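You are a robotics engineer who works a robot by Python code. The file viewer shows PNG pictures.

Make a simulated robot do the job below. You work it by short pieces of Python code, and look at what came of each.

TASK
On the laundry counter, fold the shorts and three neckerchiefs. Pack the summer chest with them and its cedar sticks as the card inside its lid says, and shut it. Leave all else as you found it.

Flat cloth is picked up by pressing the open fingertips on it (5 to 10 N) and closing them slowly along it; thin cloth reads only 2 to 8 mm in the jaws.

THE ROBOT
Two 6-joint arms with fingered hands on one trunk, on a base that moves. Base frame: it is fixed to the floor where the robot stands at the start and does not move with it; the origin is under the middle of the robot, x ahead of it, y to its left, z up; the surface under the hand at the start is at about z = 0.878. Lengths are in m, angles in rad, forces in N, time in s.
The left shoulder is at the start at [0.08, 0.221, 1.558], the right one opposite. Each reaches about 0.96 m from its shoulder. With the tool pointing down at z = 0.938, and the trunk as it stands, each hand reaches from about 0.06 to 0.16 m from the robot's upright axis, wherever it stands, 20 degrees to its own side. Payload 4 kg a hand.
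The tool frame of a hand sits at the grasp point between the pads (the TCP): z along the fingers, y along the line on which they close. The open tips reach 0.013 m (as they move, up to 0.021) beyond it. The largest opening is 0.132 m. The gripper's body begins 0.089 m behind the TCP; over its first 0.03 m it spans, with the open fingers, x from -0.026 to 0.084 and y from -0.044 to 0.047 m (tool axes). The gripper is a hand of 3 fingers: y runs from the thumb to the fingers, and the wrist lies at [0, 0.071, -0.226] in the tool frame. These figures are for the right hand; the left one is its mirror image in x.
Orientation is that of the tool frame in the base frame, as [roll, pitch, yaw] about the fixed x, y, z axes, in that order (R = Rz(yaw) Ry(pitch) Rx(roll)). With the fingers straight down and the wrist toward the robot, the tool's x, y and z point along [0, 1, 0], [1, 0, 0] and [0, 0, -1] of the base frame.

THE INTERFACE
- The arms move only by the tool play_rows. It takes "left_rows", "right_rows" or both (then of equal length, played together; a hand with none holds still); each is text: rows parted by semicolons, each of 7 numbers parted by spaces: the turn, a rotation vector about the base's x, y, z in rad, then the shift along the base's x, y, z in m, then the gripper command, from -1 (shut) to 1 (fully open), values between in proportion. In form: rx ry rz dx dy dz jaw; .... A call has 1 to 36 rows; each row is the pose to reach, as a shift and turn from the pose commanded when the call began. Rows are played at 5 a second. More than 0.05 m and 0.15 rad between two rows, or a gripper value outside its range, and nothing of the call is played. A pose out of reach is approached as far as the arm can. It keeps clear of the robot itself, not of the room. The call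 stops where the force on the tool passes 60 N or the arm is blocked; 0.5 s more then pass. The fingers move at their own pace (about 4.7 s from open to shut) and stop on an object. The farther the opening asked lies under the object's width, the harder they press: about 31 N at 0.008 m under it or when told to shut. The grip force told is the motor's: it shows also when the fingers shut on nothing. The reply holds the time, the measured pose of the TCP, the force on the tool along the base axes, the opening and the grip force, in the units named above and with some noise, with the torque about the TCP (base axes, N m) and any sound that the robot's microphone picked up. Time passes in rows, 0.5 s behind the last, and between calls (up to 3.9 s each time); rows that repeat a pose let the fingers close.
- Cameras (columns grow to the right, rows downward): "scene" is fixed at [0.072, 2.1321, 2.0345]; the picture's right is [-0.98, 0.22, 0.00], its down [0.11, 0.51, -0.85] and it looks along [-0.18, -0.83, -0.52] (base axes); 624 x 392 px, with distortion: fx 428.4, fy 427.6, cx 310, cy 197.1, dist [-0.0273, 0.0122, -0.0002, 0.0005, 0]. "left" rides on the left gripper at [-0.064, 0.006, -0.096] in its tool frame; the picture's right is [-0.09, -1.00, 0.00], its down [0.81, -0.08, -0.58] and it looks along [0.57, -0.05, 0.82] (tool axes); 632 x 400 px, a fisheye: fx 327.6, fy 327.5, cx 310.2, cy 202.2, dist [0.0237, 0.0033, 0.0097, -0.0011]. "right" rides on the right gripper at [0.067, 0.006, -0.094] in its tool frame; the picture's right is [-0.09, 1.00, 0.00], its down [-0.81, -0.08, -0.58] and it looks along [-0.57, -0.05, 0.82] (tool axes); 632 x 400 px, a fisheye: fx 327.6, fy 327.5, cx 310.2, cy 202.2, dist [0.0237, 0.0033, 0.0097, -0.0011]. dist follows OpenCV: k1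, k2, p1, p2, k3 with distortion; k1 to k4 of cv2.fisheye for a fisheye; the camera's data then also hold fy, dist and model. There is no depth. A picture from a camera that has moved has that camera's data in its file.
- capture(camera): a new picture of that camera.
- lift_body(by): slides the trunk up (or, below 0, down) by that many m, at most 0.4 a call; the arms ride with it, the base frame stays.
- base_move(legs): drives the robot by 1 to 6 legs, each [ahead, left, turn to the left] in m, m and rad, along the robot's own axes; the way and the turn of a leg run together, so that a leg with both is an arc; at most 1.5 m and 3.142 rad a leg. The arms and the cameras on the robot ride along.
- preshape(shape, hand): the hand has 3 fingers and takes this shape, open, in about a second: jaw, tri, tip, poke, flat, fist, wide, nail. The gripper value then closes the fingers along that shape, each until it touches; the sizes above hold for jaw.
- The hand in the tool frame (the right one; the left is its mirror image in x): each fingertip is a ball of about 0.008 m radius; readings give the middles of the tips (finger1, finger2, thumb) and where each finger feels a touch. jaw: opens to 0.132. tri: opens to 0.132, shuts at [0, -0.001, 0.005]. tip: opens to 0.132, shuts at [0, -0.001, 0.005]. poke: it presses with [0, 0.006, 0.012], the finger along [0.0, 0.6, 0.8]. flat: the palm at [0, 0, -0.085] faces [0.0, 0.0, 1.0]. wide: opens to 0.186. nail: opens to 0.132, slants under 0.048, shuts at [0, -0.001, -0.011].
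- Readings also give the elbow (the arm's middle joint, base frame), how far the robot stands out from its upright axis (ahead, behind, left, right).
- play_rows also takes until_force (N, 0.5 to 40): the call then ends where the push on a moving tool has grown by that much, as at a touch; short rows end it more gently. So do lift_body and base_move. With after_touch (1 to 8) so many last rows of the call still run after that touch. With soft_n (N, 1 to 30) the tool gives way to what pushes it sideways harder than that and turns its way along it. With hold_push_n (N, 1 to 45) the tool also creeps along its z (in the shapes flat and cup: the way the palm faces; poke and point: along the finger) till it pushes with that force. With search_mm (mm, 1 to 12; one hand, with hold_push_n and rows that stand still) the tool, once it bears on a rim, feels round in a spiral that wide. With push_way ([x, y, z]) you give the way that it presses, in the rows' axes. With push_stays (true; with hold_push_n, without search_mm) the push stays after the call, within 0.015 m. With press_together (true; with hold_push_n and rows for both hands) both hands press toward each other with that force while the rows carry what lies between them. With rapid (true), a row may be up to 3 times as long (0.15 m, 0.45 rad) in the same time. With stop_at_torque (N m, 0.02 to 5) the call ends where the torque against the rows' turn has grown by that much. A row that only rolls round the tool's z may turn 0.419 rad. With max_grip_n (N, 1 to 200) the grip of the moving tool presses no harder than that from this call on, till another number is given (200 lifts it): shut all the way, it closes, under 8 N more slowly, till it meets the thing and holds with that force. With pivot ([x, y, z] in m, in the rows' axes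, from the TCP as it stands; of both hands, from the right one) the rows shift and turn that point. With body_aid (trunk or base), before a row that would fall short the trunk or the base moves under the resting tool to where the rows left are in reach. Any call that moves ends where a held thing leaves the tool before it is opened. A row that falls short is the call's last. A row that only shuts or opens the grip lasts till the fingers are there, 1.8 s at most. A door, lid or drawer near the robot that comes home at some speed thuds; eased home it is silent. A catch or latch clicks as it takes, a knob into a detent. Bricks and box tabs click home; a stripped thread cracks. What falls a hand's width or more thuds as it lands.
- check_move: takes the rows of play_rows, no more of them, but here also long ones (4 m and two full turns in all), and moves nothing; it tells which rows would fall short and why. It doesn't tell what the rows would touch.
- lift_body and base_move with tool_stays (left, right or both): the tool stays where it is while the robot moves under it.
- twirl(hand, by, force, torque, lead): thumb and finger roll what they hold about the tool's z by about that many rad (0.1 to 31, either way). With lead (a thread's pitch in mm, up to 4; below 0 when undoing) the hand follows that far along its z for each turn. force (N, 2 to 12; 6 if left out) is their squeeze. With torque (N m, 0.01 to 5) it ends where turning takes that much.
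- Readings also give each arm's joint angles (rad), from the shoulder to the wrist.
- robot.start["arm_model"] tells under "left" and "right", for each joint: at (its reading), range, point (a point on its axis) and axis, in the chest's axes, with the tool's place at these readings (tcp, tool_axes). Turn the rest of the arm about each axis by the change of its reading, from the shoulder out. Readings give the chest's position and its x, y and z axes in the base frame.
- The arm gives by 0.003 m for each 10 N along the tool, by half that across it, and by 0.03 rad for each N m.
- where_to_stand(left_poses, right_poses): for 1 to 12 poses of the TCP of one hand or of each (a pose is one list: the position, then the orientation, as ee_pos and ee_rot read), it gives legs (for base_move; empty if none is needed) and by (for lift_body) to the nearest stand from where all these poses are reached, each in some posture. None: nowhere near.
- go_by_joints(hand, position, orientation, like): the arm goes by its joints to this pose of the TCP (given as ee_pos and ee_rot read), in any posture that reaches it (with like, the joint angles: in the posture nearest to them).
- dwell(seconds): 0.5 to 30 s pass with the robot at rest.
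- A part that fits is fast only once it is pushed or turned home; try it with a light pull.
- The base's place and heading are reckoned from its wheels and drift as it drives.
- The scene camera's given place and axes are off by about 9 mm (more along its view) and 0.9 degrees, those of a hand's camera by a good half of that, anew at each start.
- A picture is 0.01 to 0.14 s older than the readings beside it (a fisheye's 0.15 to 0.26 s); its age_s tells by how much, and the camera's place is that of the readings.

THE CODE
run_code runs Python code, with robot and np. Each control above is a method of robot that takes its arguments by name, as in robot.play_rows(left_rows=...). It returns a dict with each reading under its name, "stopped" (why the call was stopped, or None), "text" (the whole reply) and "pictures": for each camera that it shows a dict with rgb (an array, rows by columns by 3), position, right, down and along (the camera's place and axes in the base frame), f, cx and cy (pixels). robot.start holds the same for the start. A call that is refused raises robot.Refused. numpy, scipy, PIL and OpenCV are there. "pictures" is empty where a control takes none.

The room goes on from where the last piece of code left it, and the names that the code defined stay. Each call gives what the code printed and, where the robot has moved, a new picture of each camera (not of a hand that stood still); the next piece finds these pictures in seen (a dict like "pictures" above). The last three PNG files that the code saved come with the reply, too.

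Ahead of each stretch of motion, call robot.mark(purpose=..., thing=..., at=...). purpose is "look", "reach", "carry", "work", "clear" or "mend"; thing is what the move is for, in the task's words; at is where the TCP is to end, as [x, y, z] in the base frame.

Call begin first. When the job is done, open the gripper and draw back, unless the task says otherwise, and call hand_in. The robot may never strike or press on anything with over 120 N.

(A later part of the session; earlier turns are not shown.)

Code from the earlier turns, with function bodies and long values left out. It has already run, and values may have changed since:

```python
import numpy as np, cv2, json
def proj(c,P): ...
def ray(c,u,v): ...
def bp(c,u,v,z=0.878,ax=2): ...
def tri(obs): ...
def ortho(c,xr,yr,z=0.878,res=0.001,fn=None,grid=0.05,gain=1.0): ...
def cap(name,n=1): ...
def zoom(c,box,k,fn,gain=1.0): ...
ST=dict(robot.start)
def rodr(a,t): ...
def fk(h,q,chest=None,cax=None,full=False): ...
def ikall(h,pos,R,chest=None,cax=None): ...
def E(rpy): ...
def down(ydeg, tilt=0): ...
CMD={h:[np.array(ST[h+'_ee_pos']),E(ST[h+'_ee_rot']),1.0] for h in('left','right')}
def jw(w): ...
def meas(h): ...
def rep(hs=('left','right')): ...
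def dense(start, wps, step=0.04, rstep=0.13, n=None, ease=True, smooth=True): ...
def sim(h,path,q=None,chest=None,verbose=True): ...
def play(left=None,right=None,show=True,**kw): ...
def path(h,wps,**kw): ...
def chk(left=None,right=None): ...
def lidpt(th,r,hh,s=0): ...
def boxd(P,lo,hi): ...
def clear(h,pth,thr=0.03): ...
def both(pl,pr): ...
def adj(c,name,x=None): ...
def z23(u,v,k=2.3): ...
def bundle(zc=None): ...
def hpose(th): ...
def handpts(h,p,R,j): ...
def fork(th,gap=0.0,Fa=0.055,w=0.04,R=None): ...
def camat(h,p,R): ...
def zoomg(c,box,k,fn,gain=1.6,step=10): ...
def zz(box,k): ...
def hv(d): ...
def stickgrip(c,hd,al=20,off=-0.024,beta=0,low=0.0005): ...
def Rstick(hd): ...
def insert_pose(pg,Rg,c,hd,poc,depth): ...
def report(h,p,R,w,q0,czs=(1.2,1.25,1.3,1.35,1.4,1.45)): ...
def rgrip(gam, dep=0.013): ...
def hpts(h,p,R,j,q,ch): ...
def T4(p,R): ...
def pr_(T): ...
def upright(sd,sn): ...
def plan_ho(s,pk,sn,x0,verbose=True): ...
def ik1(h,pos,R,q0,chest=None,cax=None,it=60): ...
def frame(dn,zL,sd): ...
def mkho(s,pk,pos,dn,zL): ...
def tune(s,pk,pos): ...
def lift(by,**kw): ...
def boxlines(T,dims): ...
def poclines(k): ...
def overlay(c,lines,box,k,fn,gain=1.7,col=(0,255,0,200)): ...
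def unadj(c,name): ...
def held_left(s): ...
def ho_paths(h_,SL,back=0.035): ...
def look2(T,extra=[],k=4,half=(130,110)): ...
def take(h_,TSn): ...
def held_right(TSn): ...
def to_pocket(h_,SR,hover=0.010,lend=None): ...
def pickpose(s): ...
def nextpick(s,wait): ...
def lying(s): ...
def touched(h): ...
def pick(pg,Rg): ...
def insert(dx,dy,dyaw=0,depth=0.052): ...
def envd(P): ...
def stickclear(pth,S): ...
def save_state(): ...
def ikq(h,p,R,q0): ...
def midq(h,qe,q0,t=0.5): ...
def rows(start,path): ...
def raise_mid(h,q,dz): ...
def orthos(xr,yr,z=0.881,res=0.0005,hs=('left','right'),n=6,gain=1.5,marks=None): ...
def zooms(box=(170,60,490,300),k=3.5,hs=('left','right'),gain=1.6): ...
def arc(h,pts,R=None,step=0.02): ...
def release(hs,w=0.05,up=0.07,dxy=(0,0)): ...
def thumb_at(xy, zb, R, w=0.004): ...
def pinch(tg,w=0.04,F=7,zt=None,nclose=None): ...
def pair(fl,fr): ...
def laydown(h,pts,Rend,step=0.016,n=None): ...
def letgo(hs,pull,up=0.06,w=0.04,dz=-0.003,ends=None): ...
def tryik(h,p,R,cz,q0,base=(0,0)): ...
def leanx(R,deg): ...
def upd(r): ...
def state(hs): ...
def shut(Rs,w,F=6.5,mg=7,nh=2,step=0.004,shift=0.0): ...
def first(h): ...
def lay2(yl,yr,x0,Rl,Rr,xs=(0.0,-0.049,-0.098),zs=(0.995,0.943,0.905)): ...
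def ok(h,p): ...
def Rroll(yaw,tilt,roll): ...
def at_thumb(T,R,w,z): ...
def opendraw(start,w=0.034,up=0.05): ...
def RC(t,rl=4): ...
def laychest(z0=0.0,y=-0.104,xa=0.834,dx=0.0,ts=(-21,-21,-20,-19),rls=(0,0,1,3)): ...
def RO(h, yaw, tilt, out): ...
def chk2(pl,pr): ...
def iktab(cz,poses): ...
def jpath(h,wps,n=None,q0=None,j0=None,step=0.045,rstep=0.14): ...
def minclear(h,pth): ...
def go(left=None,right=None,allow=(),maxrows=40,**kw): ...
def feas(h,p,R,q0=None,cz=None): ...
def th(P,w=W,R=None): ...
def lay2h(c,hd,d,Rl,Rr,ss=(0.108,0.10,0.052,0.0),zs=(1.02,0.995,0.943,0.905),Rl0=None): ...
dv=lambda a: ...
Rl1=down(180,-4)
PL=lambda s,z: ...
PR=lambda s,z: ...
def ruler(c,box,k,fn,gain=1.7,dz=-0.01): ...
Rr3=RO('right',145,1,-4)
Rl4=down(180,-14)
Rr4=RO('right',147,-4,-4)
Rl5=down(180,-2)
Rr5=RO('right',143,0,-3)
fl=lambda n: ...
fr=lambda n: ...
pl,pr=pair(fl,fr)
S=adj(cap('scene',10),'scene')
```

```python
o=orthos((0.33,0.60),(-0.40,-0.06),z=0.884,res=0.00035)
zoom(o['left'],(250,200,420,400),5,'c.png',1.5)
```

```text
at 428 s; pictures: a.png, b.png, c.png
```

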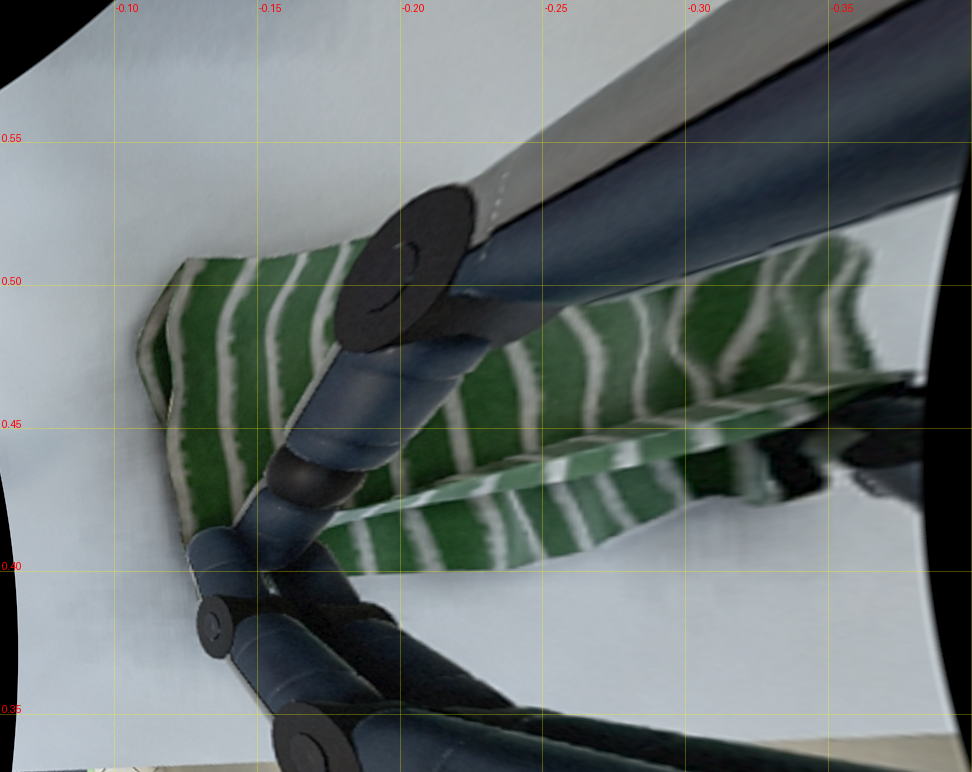

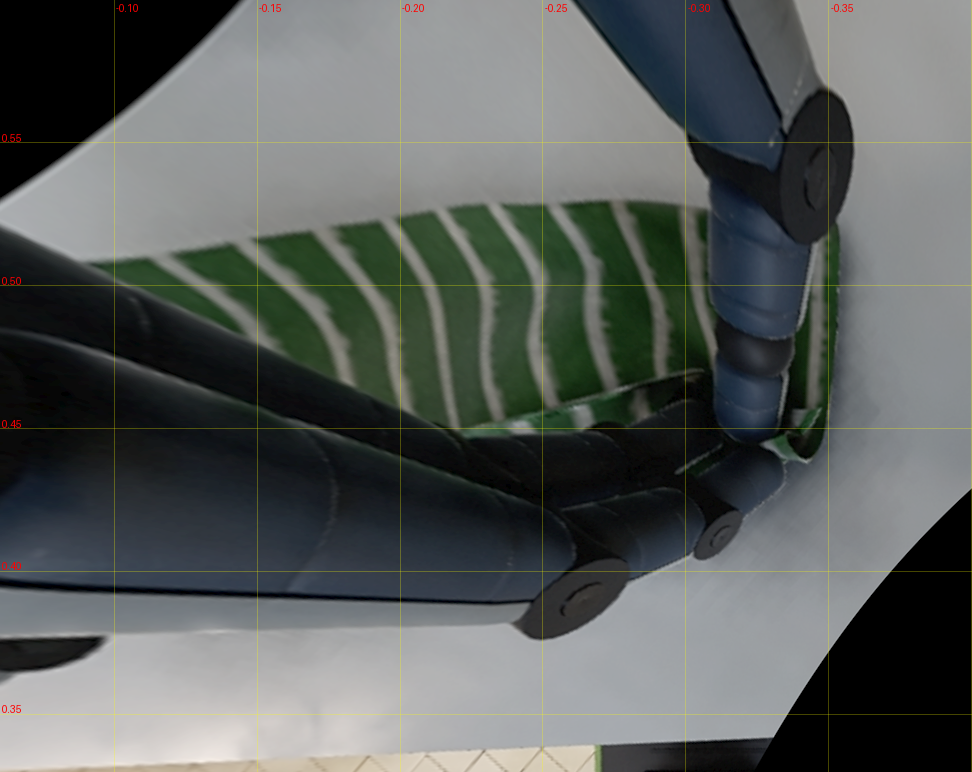

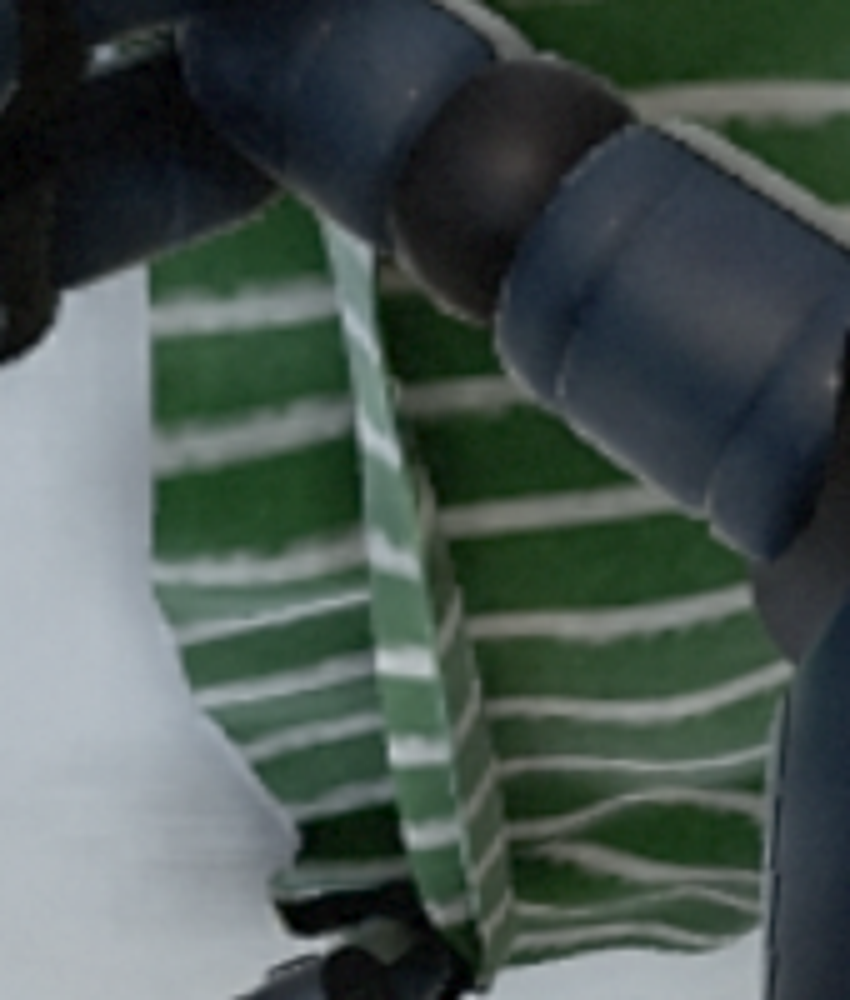

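```python
def comb(h,u,d0=0.006,d1=0.034,z=0.902,ends=()):
    p,R,j=CMD[h];u=np.r_[u,0.]/np.linalg.norm(u);b=np.r_[p[:2],z]
    a=[(b+u*d0+[0,0,0.001],R,j),(b+u*(d0+0.003),R,jw(0.012)),(b+u*(d0+0.007),R,jw(0.017)),(b+u*(d0+0.014),R,jw(0.02)),(b+u*(d0+0.024),R,jw(0.022)),(b+u*(d0+d1)+[0,0,0.003],R,jw(0.024))]
    return a+dense(a[-1],[(b+u*(d0+d1+0.006)+[0,0,0.03],R,jw(0.03))]+list(ends),step=0.03)
qr=np.array(ST['right_joint angles'])
for p,yaw in (((0.465,-0.235,0.893),97),((0.465,-0.235,0.893),105),((0.465,-0.235,0.96),100),((0.475,-0.18,0.893),160),((0.475,-0.18,0.893),165),((0.475,-0.15,0.893),168)):
    print(p,yaw,[feas('right',np.array(p),down(yaw,1.5),qr,cz) for cz in (1.56,1.5,1.41)])
pl=comb('left',(-1,0),ends=[([0.44,-0.04,1.01],down(172,0),jw(0.05))])
pr=comb('right',(-1,0.1),ends=[([0.455,-0.27,0.99],down(120,1.5),jw(0.07))])
both(pl,pr);print(len(pl),len(pr))
robot.mark(purpose='clear',thing='green neckerchief',at=list(pr[-1][0]))
go(pl,pr)
o=orthos((0.33,0.60),(-0.40,-0.06),z=0.884,res=0.00035)
S=adj(cap('scene',10),'scene');zoom(S,(125,135,195,195),14,'c.png',1.3)
```

```text
(0.465, -0.235, 0.893) 97 [[-0.13, 0.01, 1.48, 2.47, 1.52, 1.63], [-0.13, -0.0, 1.67, 2.47, 1.66, 1.52], [-0.13, 0.03, 1.9, 2.44, 1.86, 1.35]]
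(0.465, -0.235, 0.893) 105 [[-0.13, -0.01, 1.51, 2.47, 1.43, 1.51], [-0.13, -0.03, 1.7, 2.48, 1.57, 1.41], [-0.13, 0.0, 1.93, 2.46, 1.77, 1.24]]
(0.465, -0.235, 0.96) 100 [[-0.13, -0.01, 1.7, 2.47, 1.64, 1.46], [-0.13, 0.0, 1.86, 2.45, 1.77, 1.35], [-0.13, 0.08, 2.05, 2.4, 1.97, 1.17]]
(0.475, -0.18, 0.893) 160 [[-0.19, -0.09, 1.59, 2.74, 0.94, 0.68], [-0.19, -0.11, 1.78, 2.78, 1.1, 0.6], [-0.19, -0.08, 2.02, 2.81, 1.35, 0.51]]
(0.475, -0.18, 0.893) 165 [[-0.17, -0.1, 1.6, 2.8, 0.9, 0.56], [-0.17, -0.12, 1.79, 2.84, 1.07, 0.5], None]
(0.475, -0.15, 0.893) 168 [[-0.25, -0.09, 1.59, 2.79, 0.91, 0.59], [-0.25, -0.1, 1.78, 2.82, 1.08, 0.52], [-0.25, -0.07, 2.01, 2.85, 1.33, 0.44]]
   arms apart: (0.028, 6, (np.int64(13), np.int64(17)))
13 12
t 430.8 stopped None chest [0.001, -0.0005, 1.5603]
  left pos [0.4398, -0.0397, 1.0112] rot [3.136, -0.002, -1.714] F [-0.8, -0.6, -1.7] T [0.12, -0.25, -0.03] w 0.049 gf 0.0 q [-0.71, 0.012, 0.0, 1.819, -0.37, -1.241, -2.559]
  right pos [0.4548, -0.2698, 0.9904] rot [3.115, 0.004, -2.618] F [-0.4, -0.2, -0.2] T [-0.02, -0.07, 0.02] w 0.0699 gf 0.0 q [-0.021, -0.105, 0.0, 1.887, 2.56, 1.438, 1.045]
at 431 s; pictures: scene, right, left, a.png, b.png, c.png
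```

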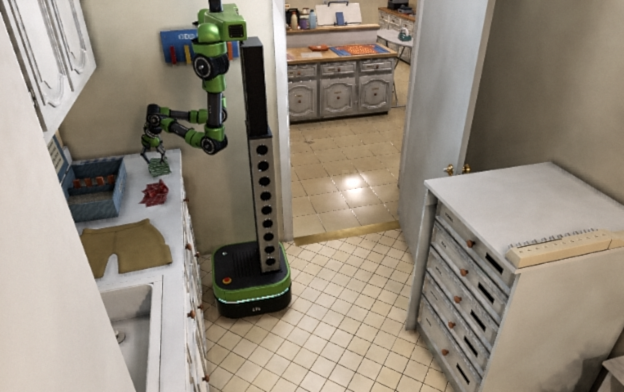

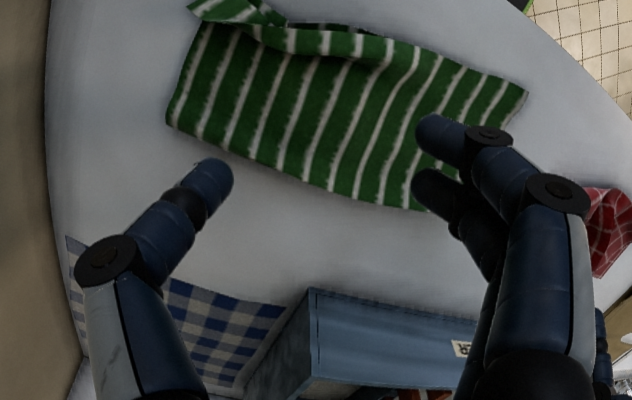

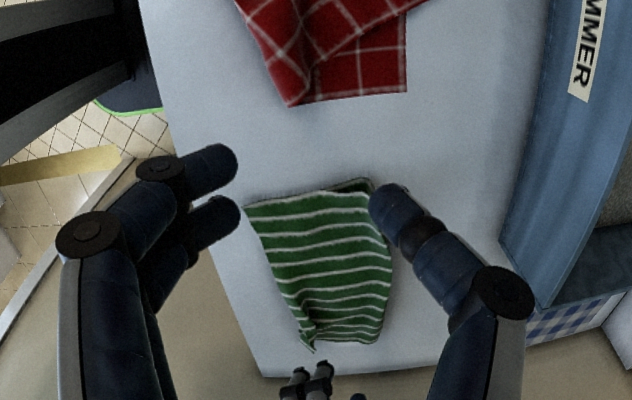

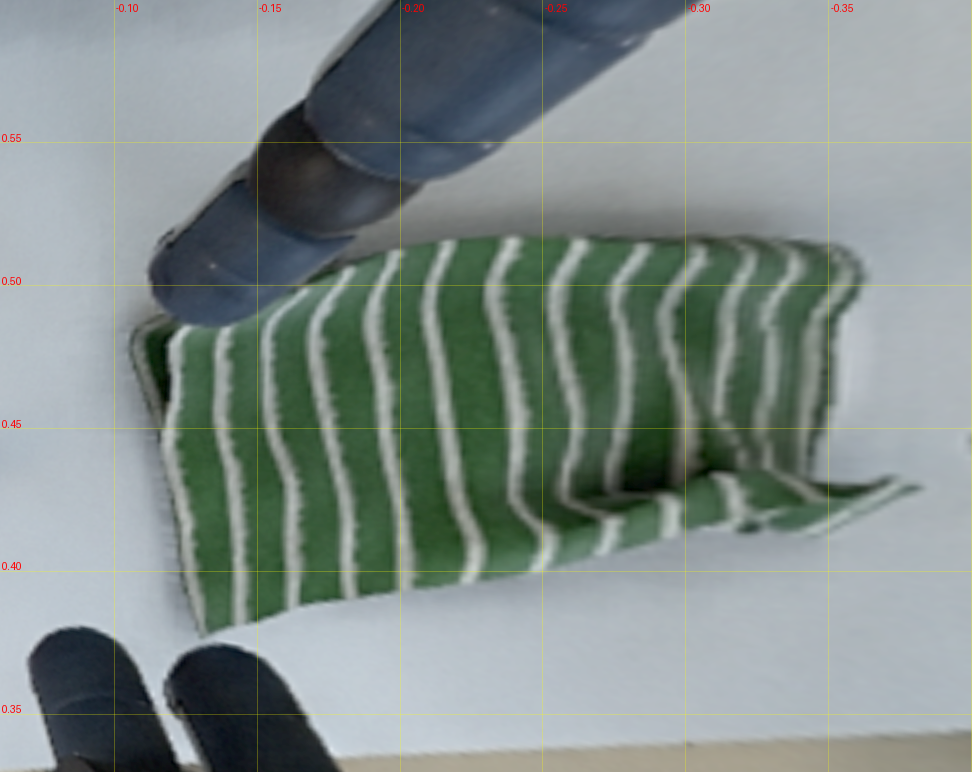

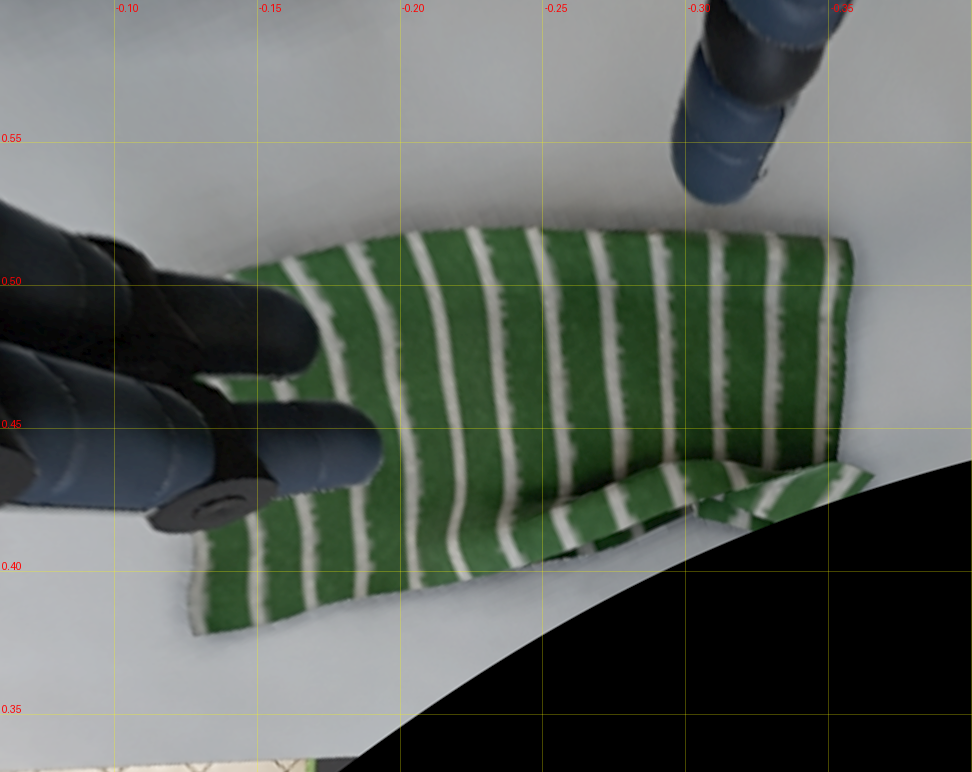

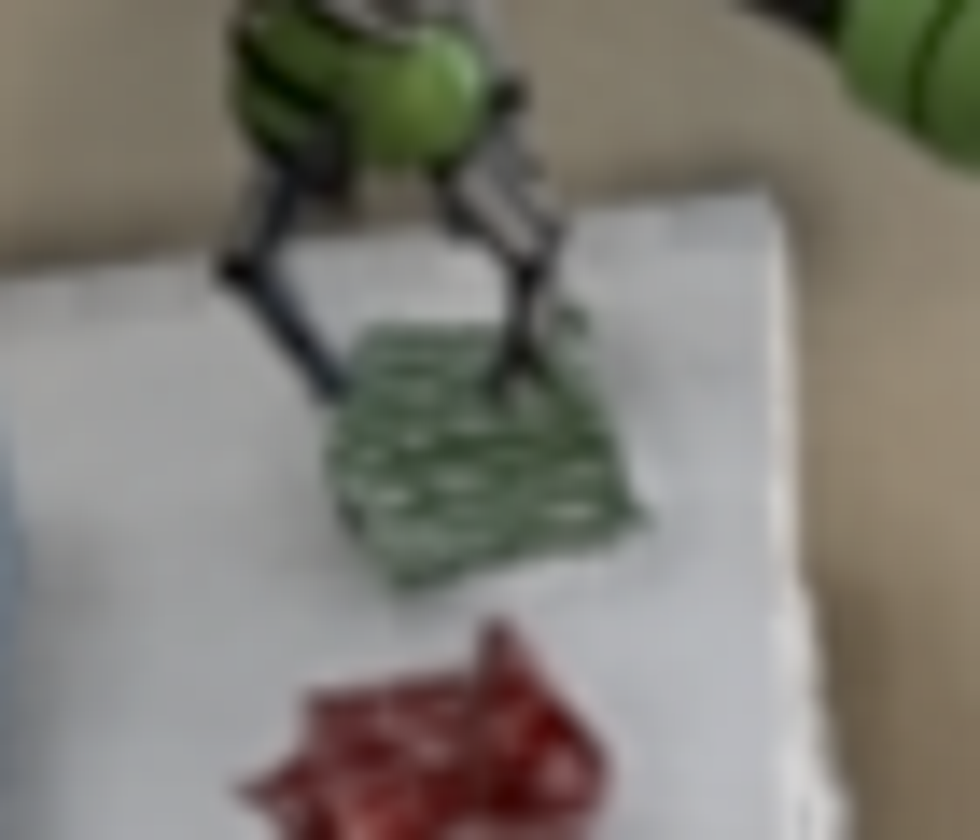

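```python
Rs=down(110,1.5)
pr=path('right',[([0.468,-0.308,0.925],Rs,jw(0.05)),([0.462,-0.311,0.905],Rs,jw(0.05))],step=0.03)
pr+=dense(pr[-1],[([0.43,-0.312,0.901],Rs,jw(0.05)),([0.385,-0.313,0.898],Rs,jw(0.05))],step=0.012,ease=False)
pr+=dense(pr[-1],[([0.38,-0.305,0.925],Rs,jw(0.065)),([0.42,-0.26,0.965],down(104,1.5),jw(0.10)),([0.455,-0.236,0.955],down(100,1.5),1)],n=12)
print(len(pr));both([CMD['left']],pr)
robot.mark(purpose='work',thing='green neckerchief',at=list(pr[-1][0]))
go(None,pr)
o=orthos((0.33,0.60),(-0.40,-0.06),z=0.884,res=0.00035)
zoom(o['right'],(0,0,632,400),1.6,'c.png',1.5)
```

```text
24
   arms apart: (0.048, 23, (np.int64(12), np.int64(13)))
t 436.2 stopped None chest [0.0011, -0.0004, 1.5603]
  right pos [0.4553, -0.2357, 0.9555] rot [3.114, 0.005, -2.967] F [0.1, 0.2, 0.0] T [-0.05, 0.02, 0.0] w 0.132 gf 0.0 q [-0.133, -0.045, 0.0, 1.724, 2.471, 1.625, 1.475]
at 436 s; pictures: scene, right, a.png, b.png, c.png
```

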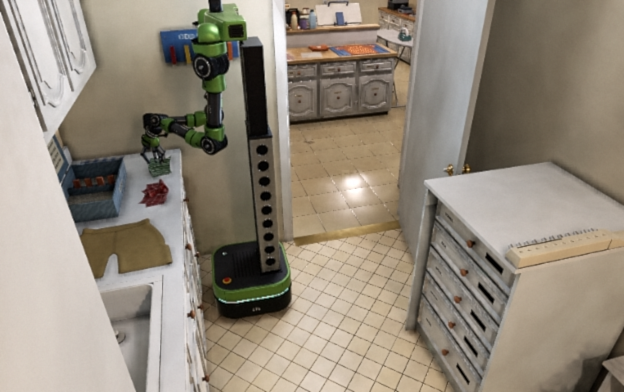

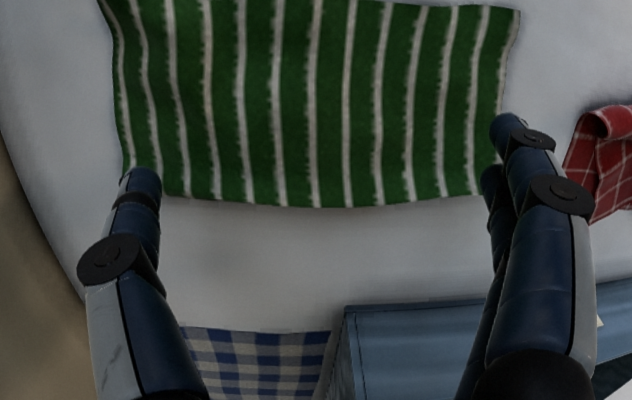

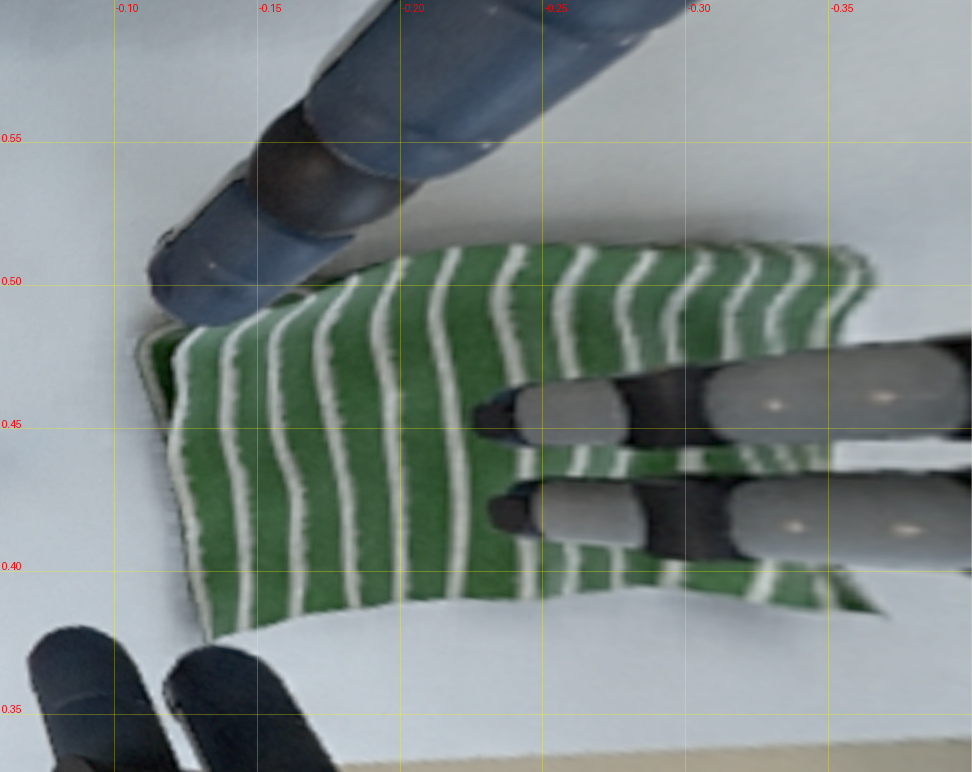

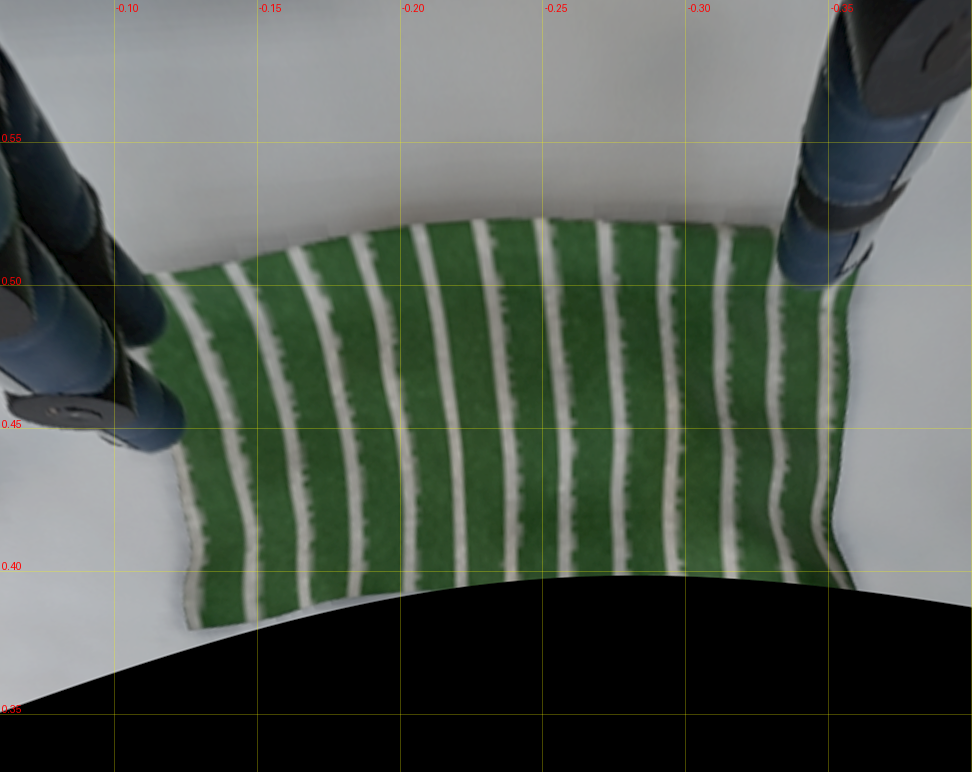

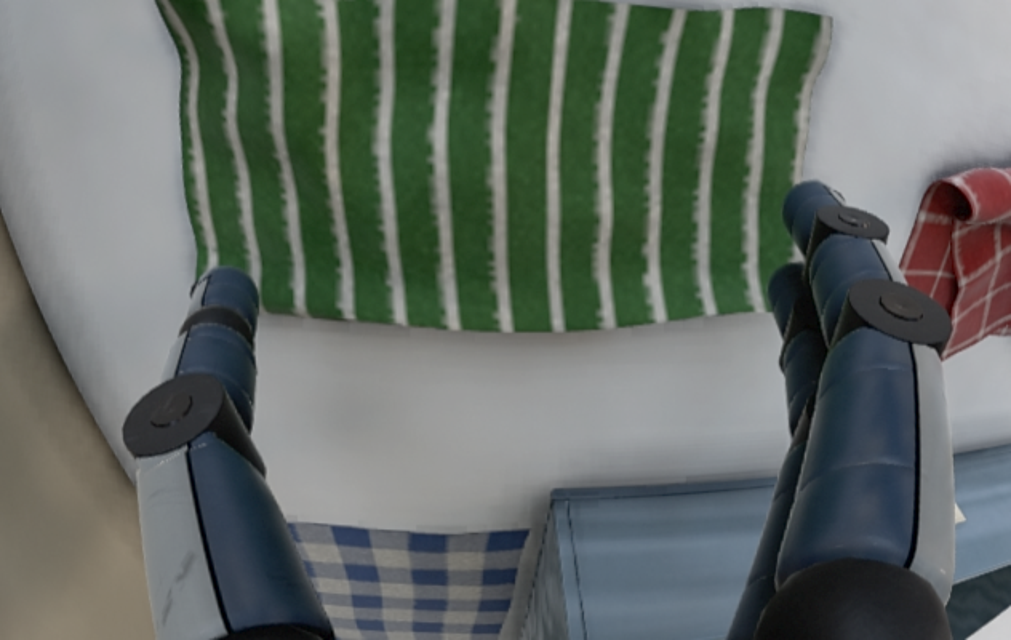

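```python
R0=down(97,0.5);R1=down(163,0.5)
pr=path('right',[([0.452,-0.24,0.899],R0,1)],step=0.025)
robot.mark(purpose='work',thing='green neckerchief',at=[0.48,-0.17,0.897])
go(None,pr)
tw=[CMD['right']]*2+path('right',[([0.48,-0.172,0.899],R1,1)],rstep=0.085)
print(len(tw));both([CMD['left']],tw)
go(None,tw,hold_push_n=3)
state(['right'])
o=orthos((0.32,0.64),(-0.34,-0.02),z=0.884,res=0.00035)
```

```text
t 437.4 stopped None chest [0.0013, -0.0004, 1.5603]
  right pos [0.4521, -0.2399, 0.8995] rot [3.131, 0.002, -3.021] F [0.3, -0.2, 0.5] T [0.02, 0.05, 0.01] w 0.132 gf 0.1 q [-0.134, -0.03, 0.0, 1.541, 2.452, 1.532, 1.621]
17
   arms apart: (0.032, 14, (np.int64(9), np.int64(13)))
t 441.5 stopped None chest [0.0009, -0.0003, 1.5603]
  right pos [0.4802, -0.1714, 0.8916] rot [3.14, 0.007, -1.869] F [-0.2, -1.0, 2.8] T [0.03, -0.15, 0.01] w 0.1313 gf 0.0 q [-0.204, -0.098, 0.0, 1.587, 2.738, 0.894, 0.663]
  right z [0.4802, -0.1714, 0.8916] F [-0.2, -1.0, 2.8] w 0.1313 gf 0.0 [[0.0121, 0.0743, 0.0051], [-0.0117, 0.0735, 0.0047], [-0.0005, -0.0751, 0.004]] {}
at 442 s; pictures: scene, right, a.png, b.png
```

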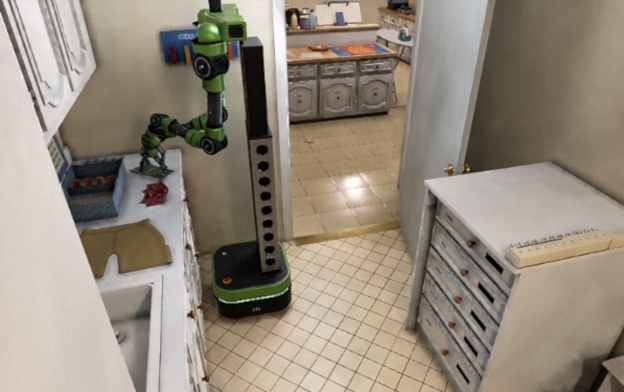

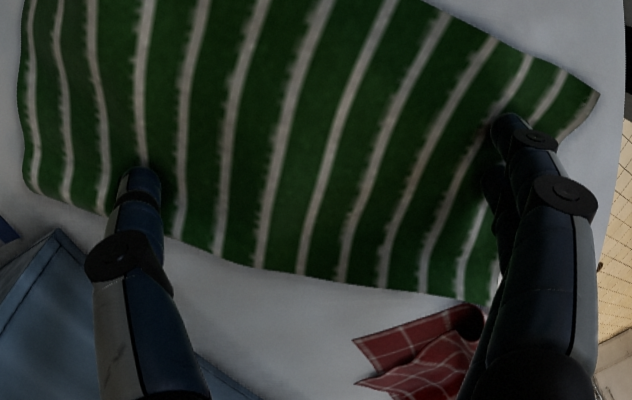

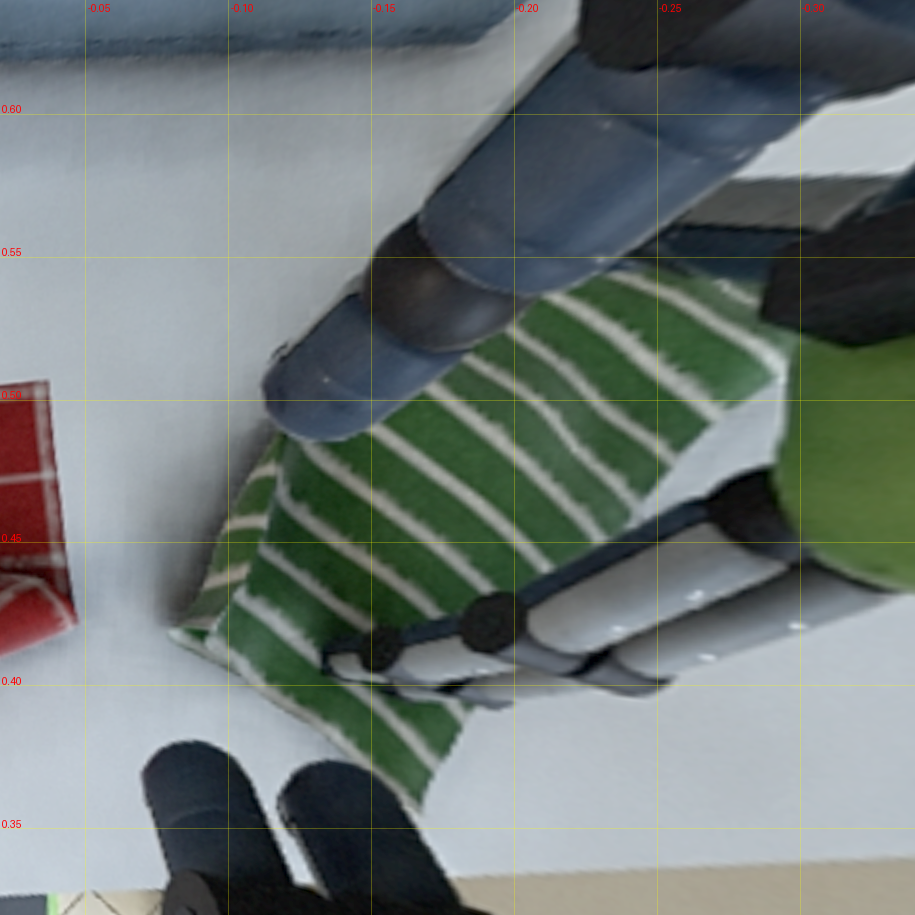

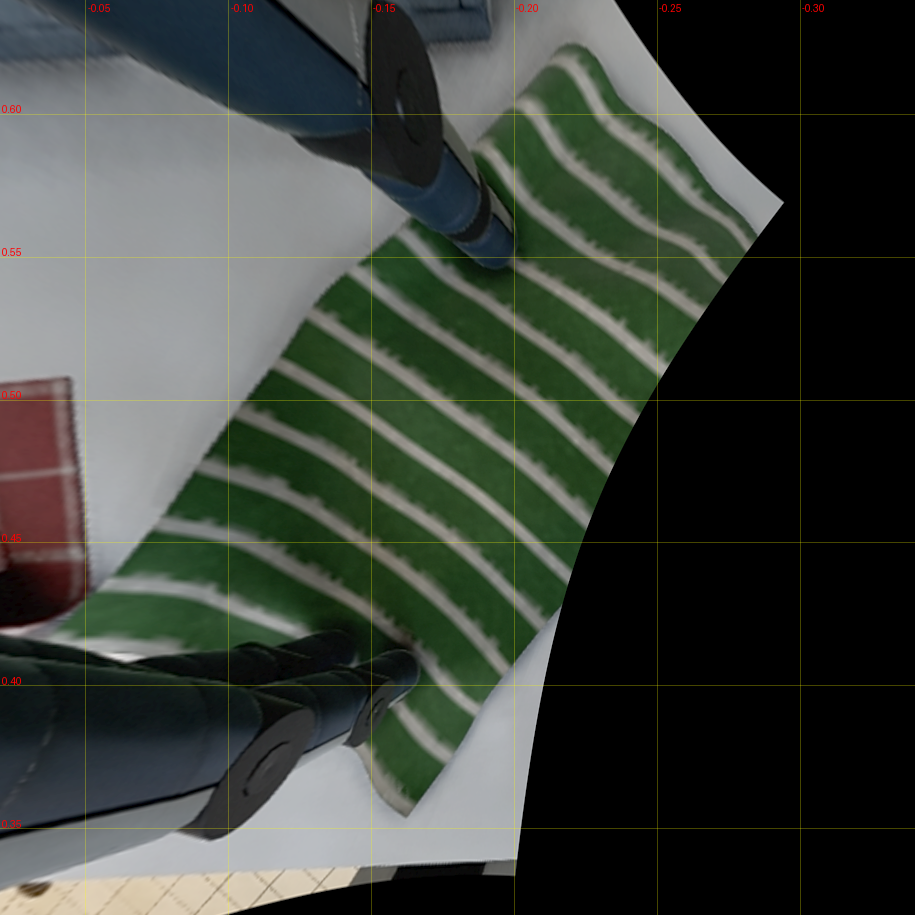

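```python
qr=np.array(ST['right_joint angles']);ql=np.array(ST['left_joint angles'])
for yaw in (140,143,146,150):
    print(yaw,[feas('left',np.array([0.512,-0.157,0.893]),RO('left',yaw,1.5,out),ql) for out in (0,3)],feas('right',np.array([0.462,-0.223,0.893]),down(yaw,1.5),qr))
print(robot.start['arm_model']['left'].keys() if hasattr(robot.start['arm_model']['left'],'keys') else '')
```

```text
140 [None, None] [-0.12, -0.11, 1.61, 2.6, 1.07, 0.98]
143 [None, None] [-0.11, -0.11, 1.61, 2.62, 1.04, 0.92]
146 [[-0.73, 0.41, 0.94, -0.13, -0.69, -2.93], [-0.71, 0.41, 0.95, -0.05, -0.68, -2.98]] [-0.1, -0.12, 1.62, 2.65, 1.01, 0.86]
150 [[-0.74, 0.41, 0.94, -0.21, -0.7, -2.81], [-0.72, 0.41, 0.95, -0.13, -0.69, -2.86]] [-0.09, -0.13, 1.63, 2.69, 0.97, 0.77]
dict_keys(['at', 'range', 'point', 'axis', 'slides', 'tcp', 'tool_axes'])
at 442 s; pictures: none, as the robot has not moved
```

```python
RL=RO('left',148,1.5,1);RR=down(146,1.5)
gl=np.array([0.5135,-0.156,0.0]);gr=np.array([0.4625,-0.2225,0.0]);print(np.linalg.norm(gl-gr))
W=0.06
p=CMD['right'][0]
pr=path('right',[(p+[0,0,0.03],CMD['right'][1],jw(0.12)),(gr+[0,0,0.935],RR,jw(0.075)),(gr+[0,0,0.906],RR,jw(W))],n=15)
pl=path('left',[([0.49,-0.085,0.985],down(158,1.5),jw(W)),(gl+[0.003,0.006,0.945],RL,jw(W)),(gl+[0,0,0.908],RL,jw(W))],n=15)
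both(pl,pr);print(chk2(pl,pr))
robot.mark(purpose='reach',thing='green neckerchief',at=list(pl[-1][0]))
go(pl,pr)
o=orthos((0.34,0.64),(-0.32,-0.05),z=0.89,res=0.00035,marks=[gl,gr])
```

```text
0.0838048327962057
   arms apart: (-0.019, 14, (np.int64(13), np.int64(13)))
every row is in reach
t 445.1 stopped None chest [0.0014, -0.0006, 1.5603]
  left pos [0.5127, -0.156, 0.9096] rot [3.117, -0.012, -2.131] F [-0.7, -0.3, -1.8] T [0.07, -0.22, -0.02] w 0.0593 gf 0.0 q [-0.731, 0.384, 0.0, 1.033, -0.141, -0.754, -2.896]
  right pos [0.4623, -0.223, 0.9052] rot [3.107, 0.0, -2.164] F [0.1, 0.2, 0.2] T [-0.04, 0.01, 0.01] w 0.06 gf 0.1 q [-0.101, -0.127, 0.0, 1.662, 2.669, 1.044, 0.833]
at 445 s; pictures: scene, right, left, a.png, b.png
```

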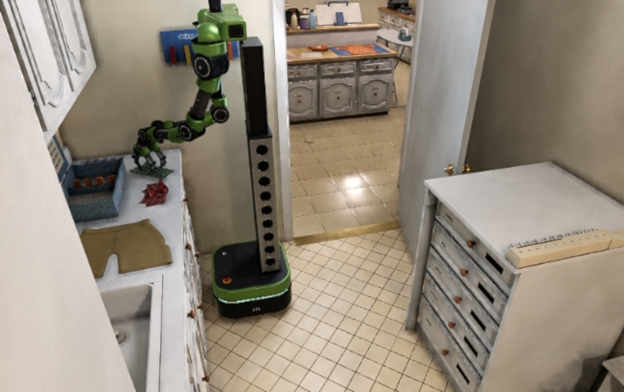

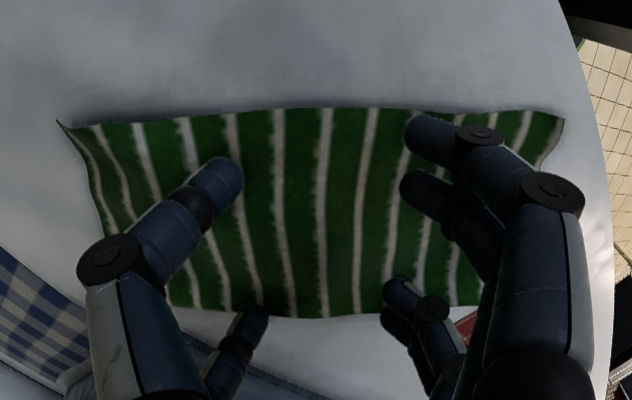

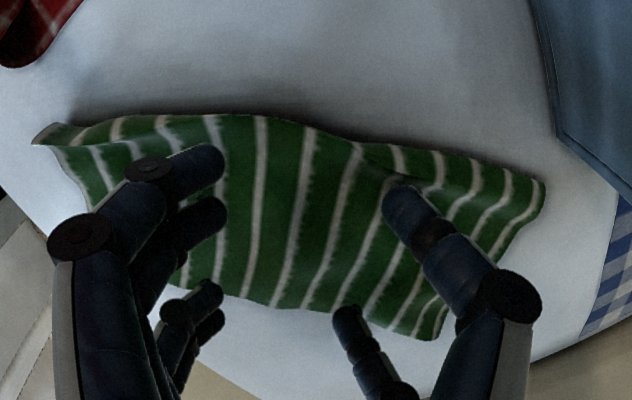

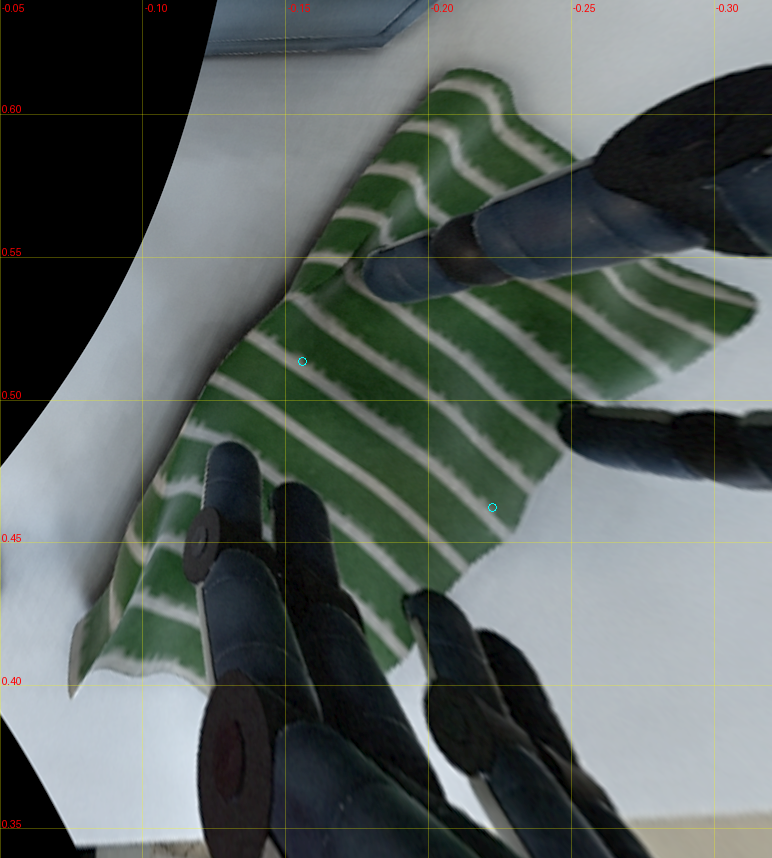

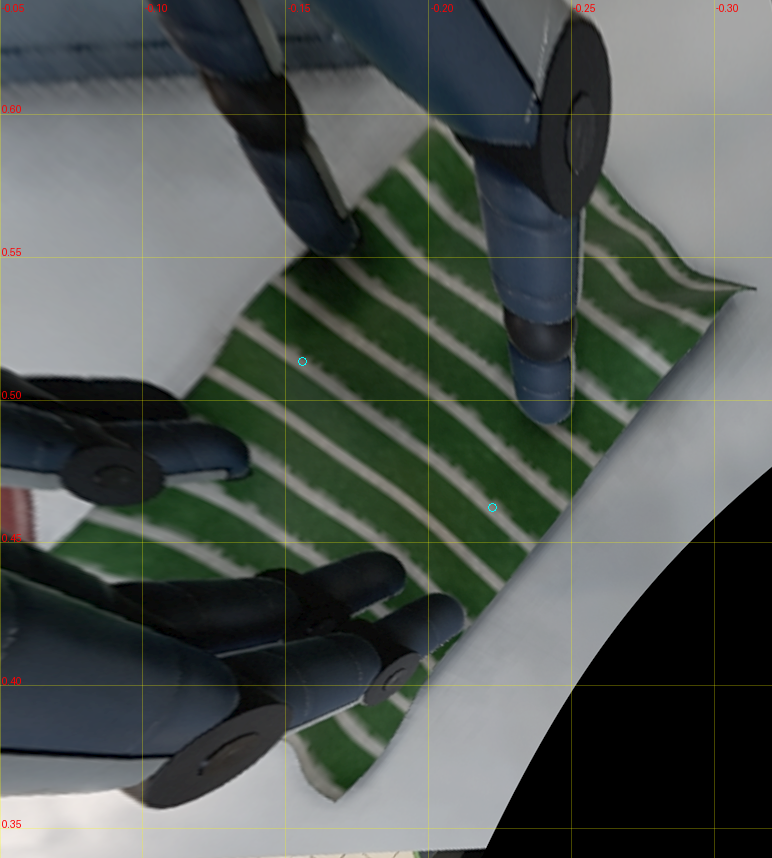

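```python
sh=np.array([0.003,0.004,0])
robot.mark(purpose='reach',thing='green neckerchief',at=list(gl+sh+[0,0,0.893]))
go(path('left',[(gl+sh+[0,0,0.8965],RL,jw(W))],n=2),path('right',[(gr+sh+[0,0,0.8965],RR,jw(W))],n=2),show=False)
r=shut({'left':RL,'right':RR},W,F=6.5,mg=7,nh=3)
o=zooms((100,40,560,380),2.3)
```

```text
stopped: None
  left z [0.5164, -0.1533, 0.8907] F [-1.4, -0.1, 5.9] w 0.02 gf 7.6 [[-0.0119, 0.0146, 0.0029], [0.0113, 0.0132, 0.0025], [-0.0002, -0.0128, 0.001]] {'left_mean force': [-0.6, -0.27, 5.24]}
  right z [0.4655, -0.2184, 0.8916] F [0.6, 1.2, 6.1] w 0.0103 gf 7.3 [[0.0122, 0.0111, 0.0039], [-0.0119, 0.01, 0.0043], [-0.0004, -0.01, 0.0028]] {'right_mean force': [0.48, 0.03, 5.6]}
at 451 s; pictures: scene, right, left, a.png, b.png
```

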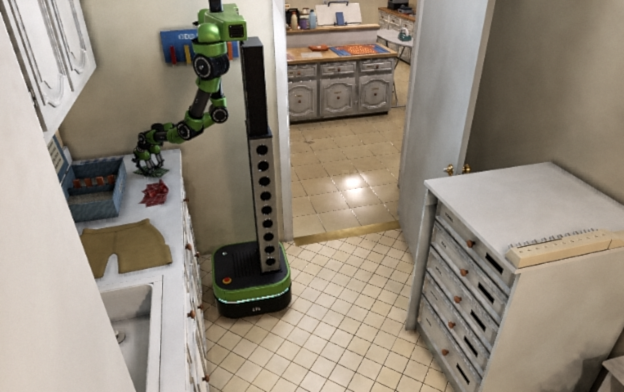

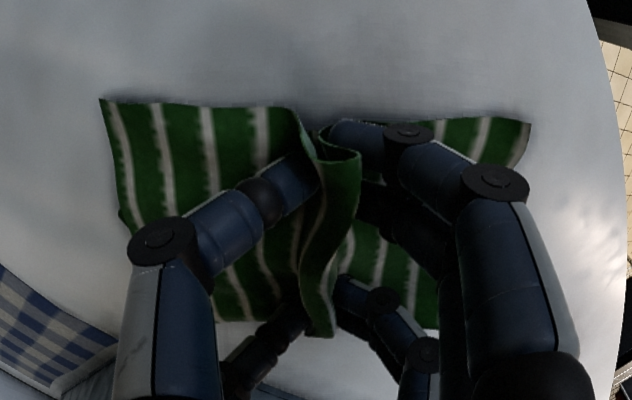

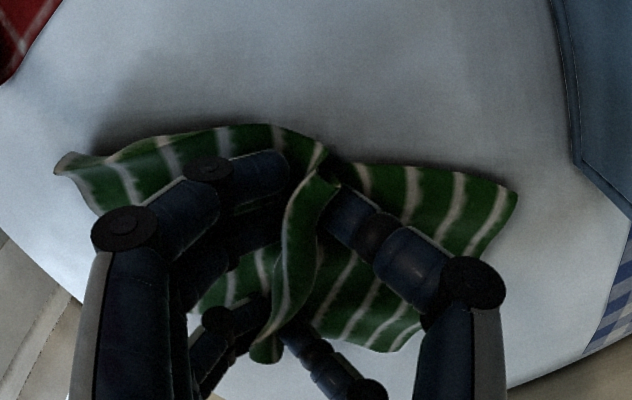

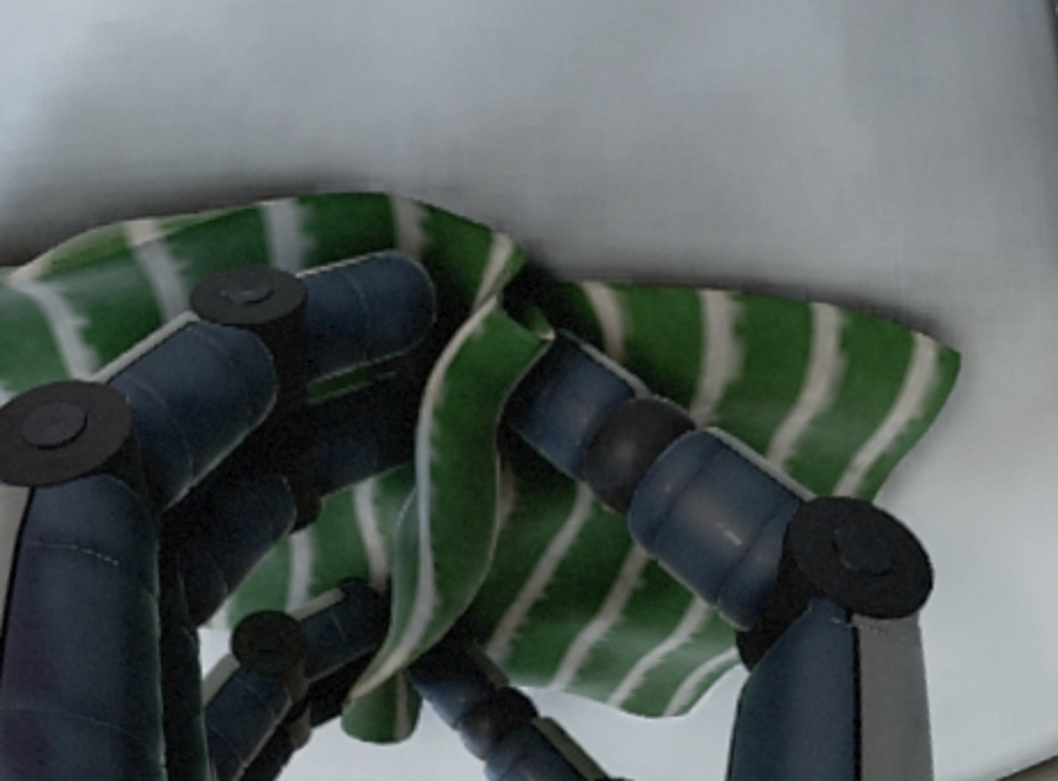

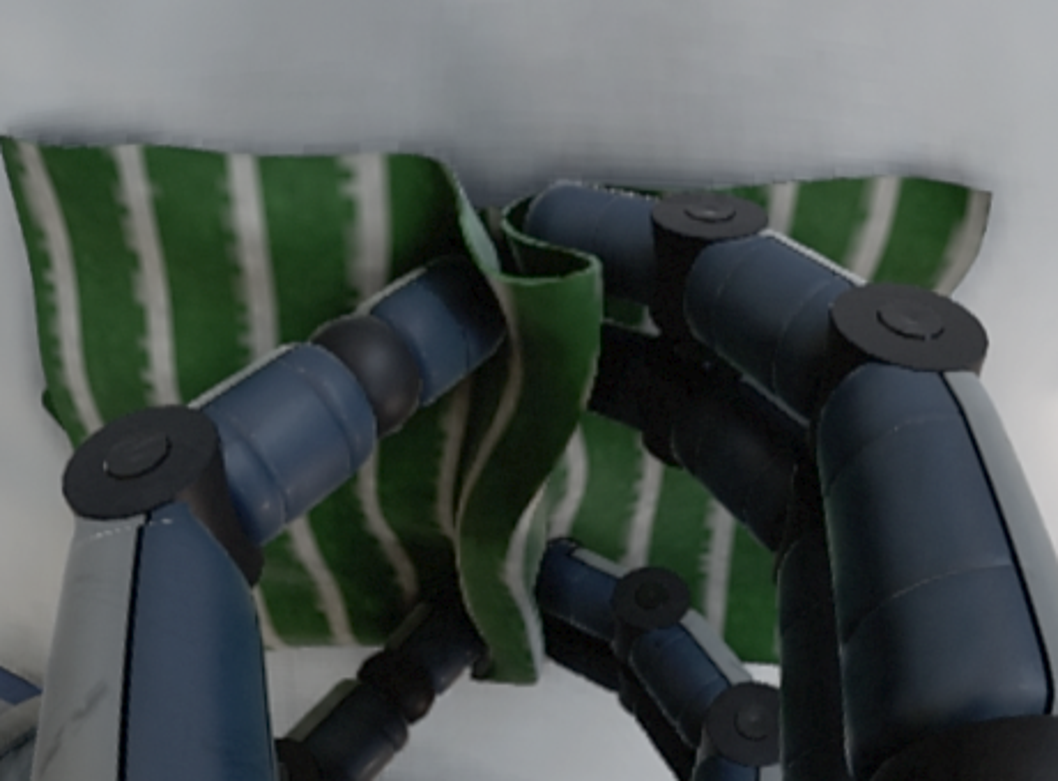

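```python
robot.mark(purpose='work',thing='green neckerchief',at=list(gl+sh+[0,0,1.0]))
def up(h,R,z):
    a=first(h);return a+dense(a[-1],[(np.r_[CMD[h][0][:2],z],R,-1)],step=0.018)
pl,pr=up('left',RL,1.005),up('right',RR,1.005)
go(pl,pr,max_grip_n=22,allow=('counter',))
o=zooms((100,40,560,400),2.3)
S=adj(cap('scene',10),'scene');zoom(S,(115,125,185,185),14,'c.png',1.3)
```

```text
t 453.7 stopped None chest [0.0015, -0.0006, 1.5603]
  left pos [0.5159, -0.1524, 1.0007] rot [3.114, -0.016, -2.129] F [-1.7, -1.7, -3.0] T [0.04, -0.17, -0.07] w 0.0099 gf 21.9 q [-0.721, 0.351, 0.0, 1.353, -0.103, -1.038, -2.953]
  right pos [0.4654, -0.2186, 1.0016] rot [3.112, -0.005, -2.164] F [1.6, 1.5, 0.0] T [0.0, 0.03, 0.0] w 0.0087 gf 22.1 q [-0.119, -0.119, 0.0, 1.936, 2.704, 1.306, 0.714]
at 455 s; pictures: scene, right, left, a.png, b.png, c.png
```

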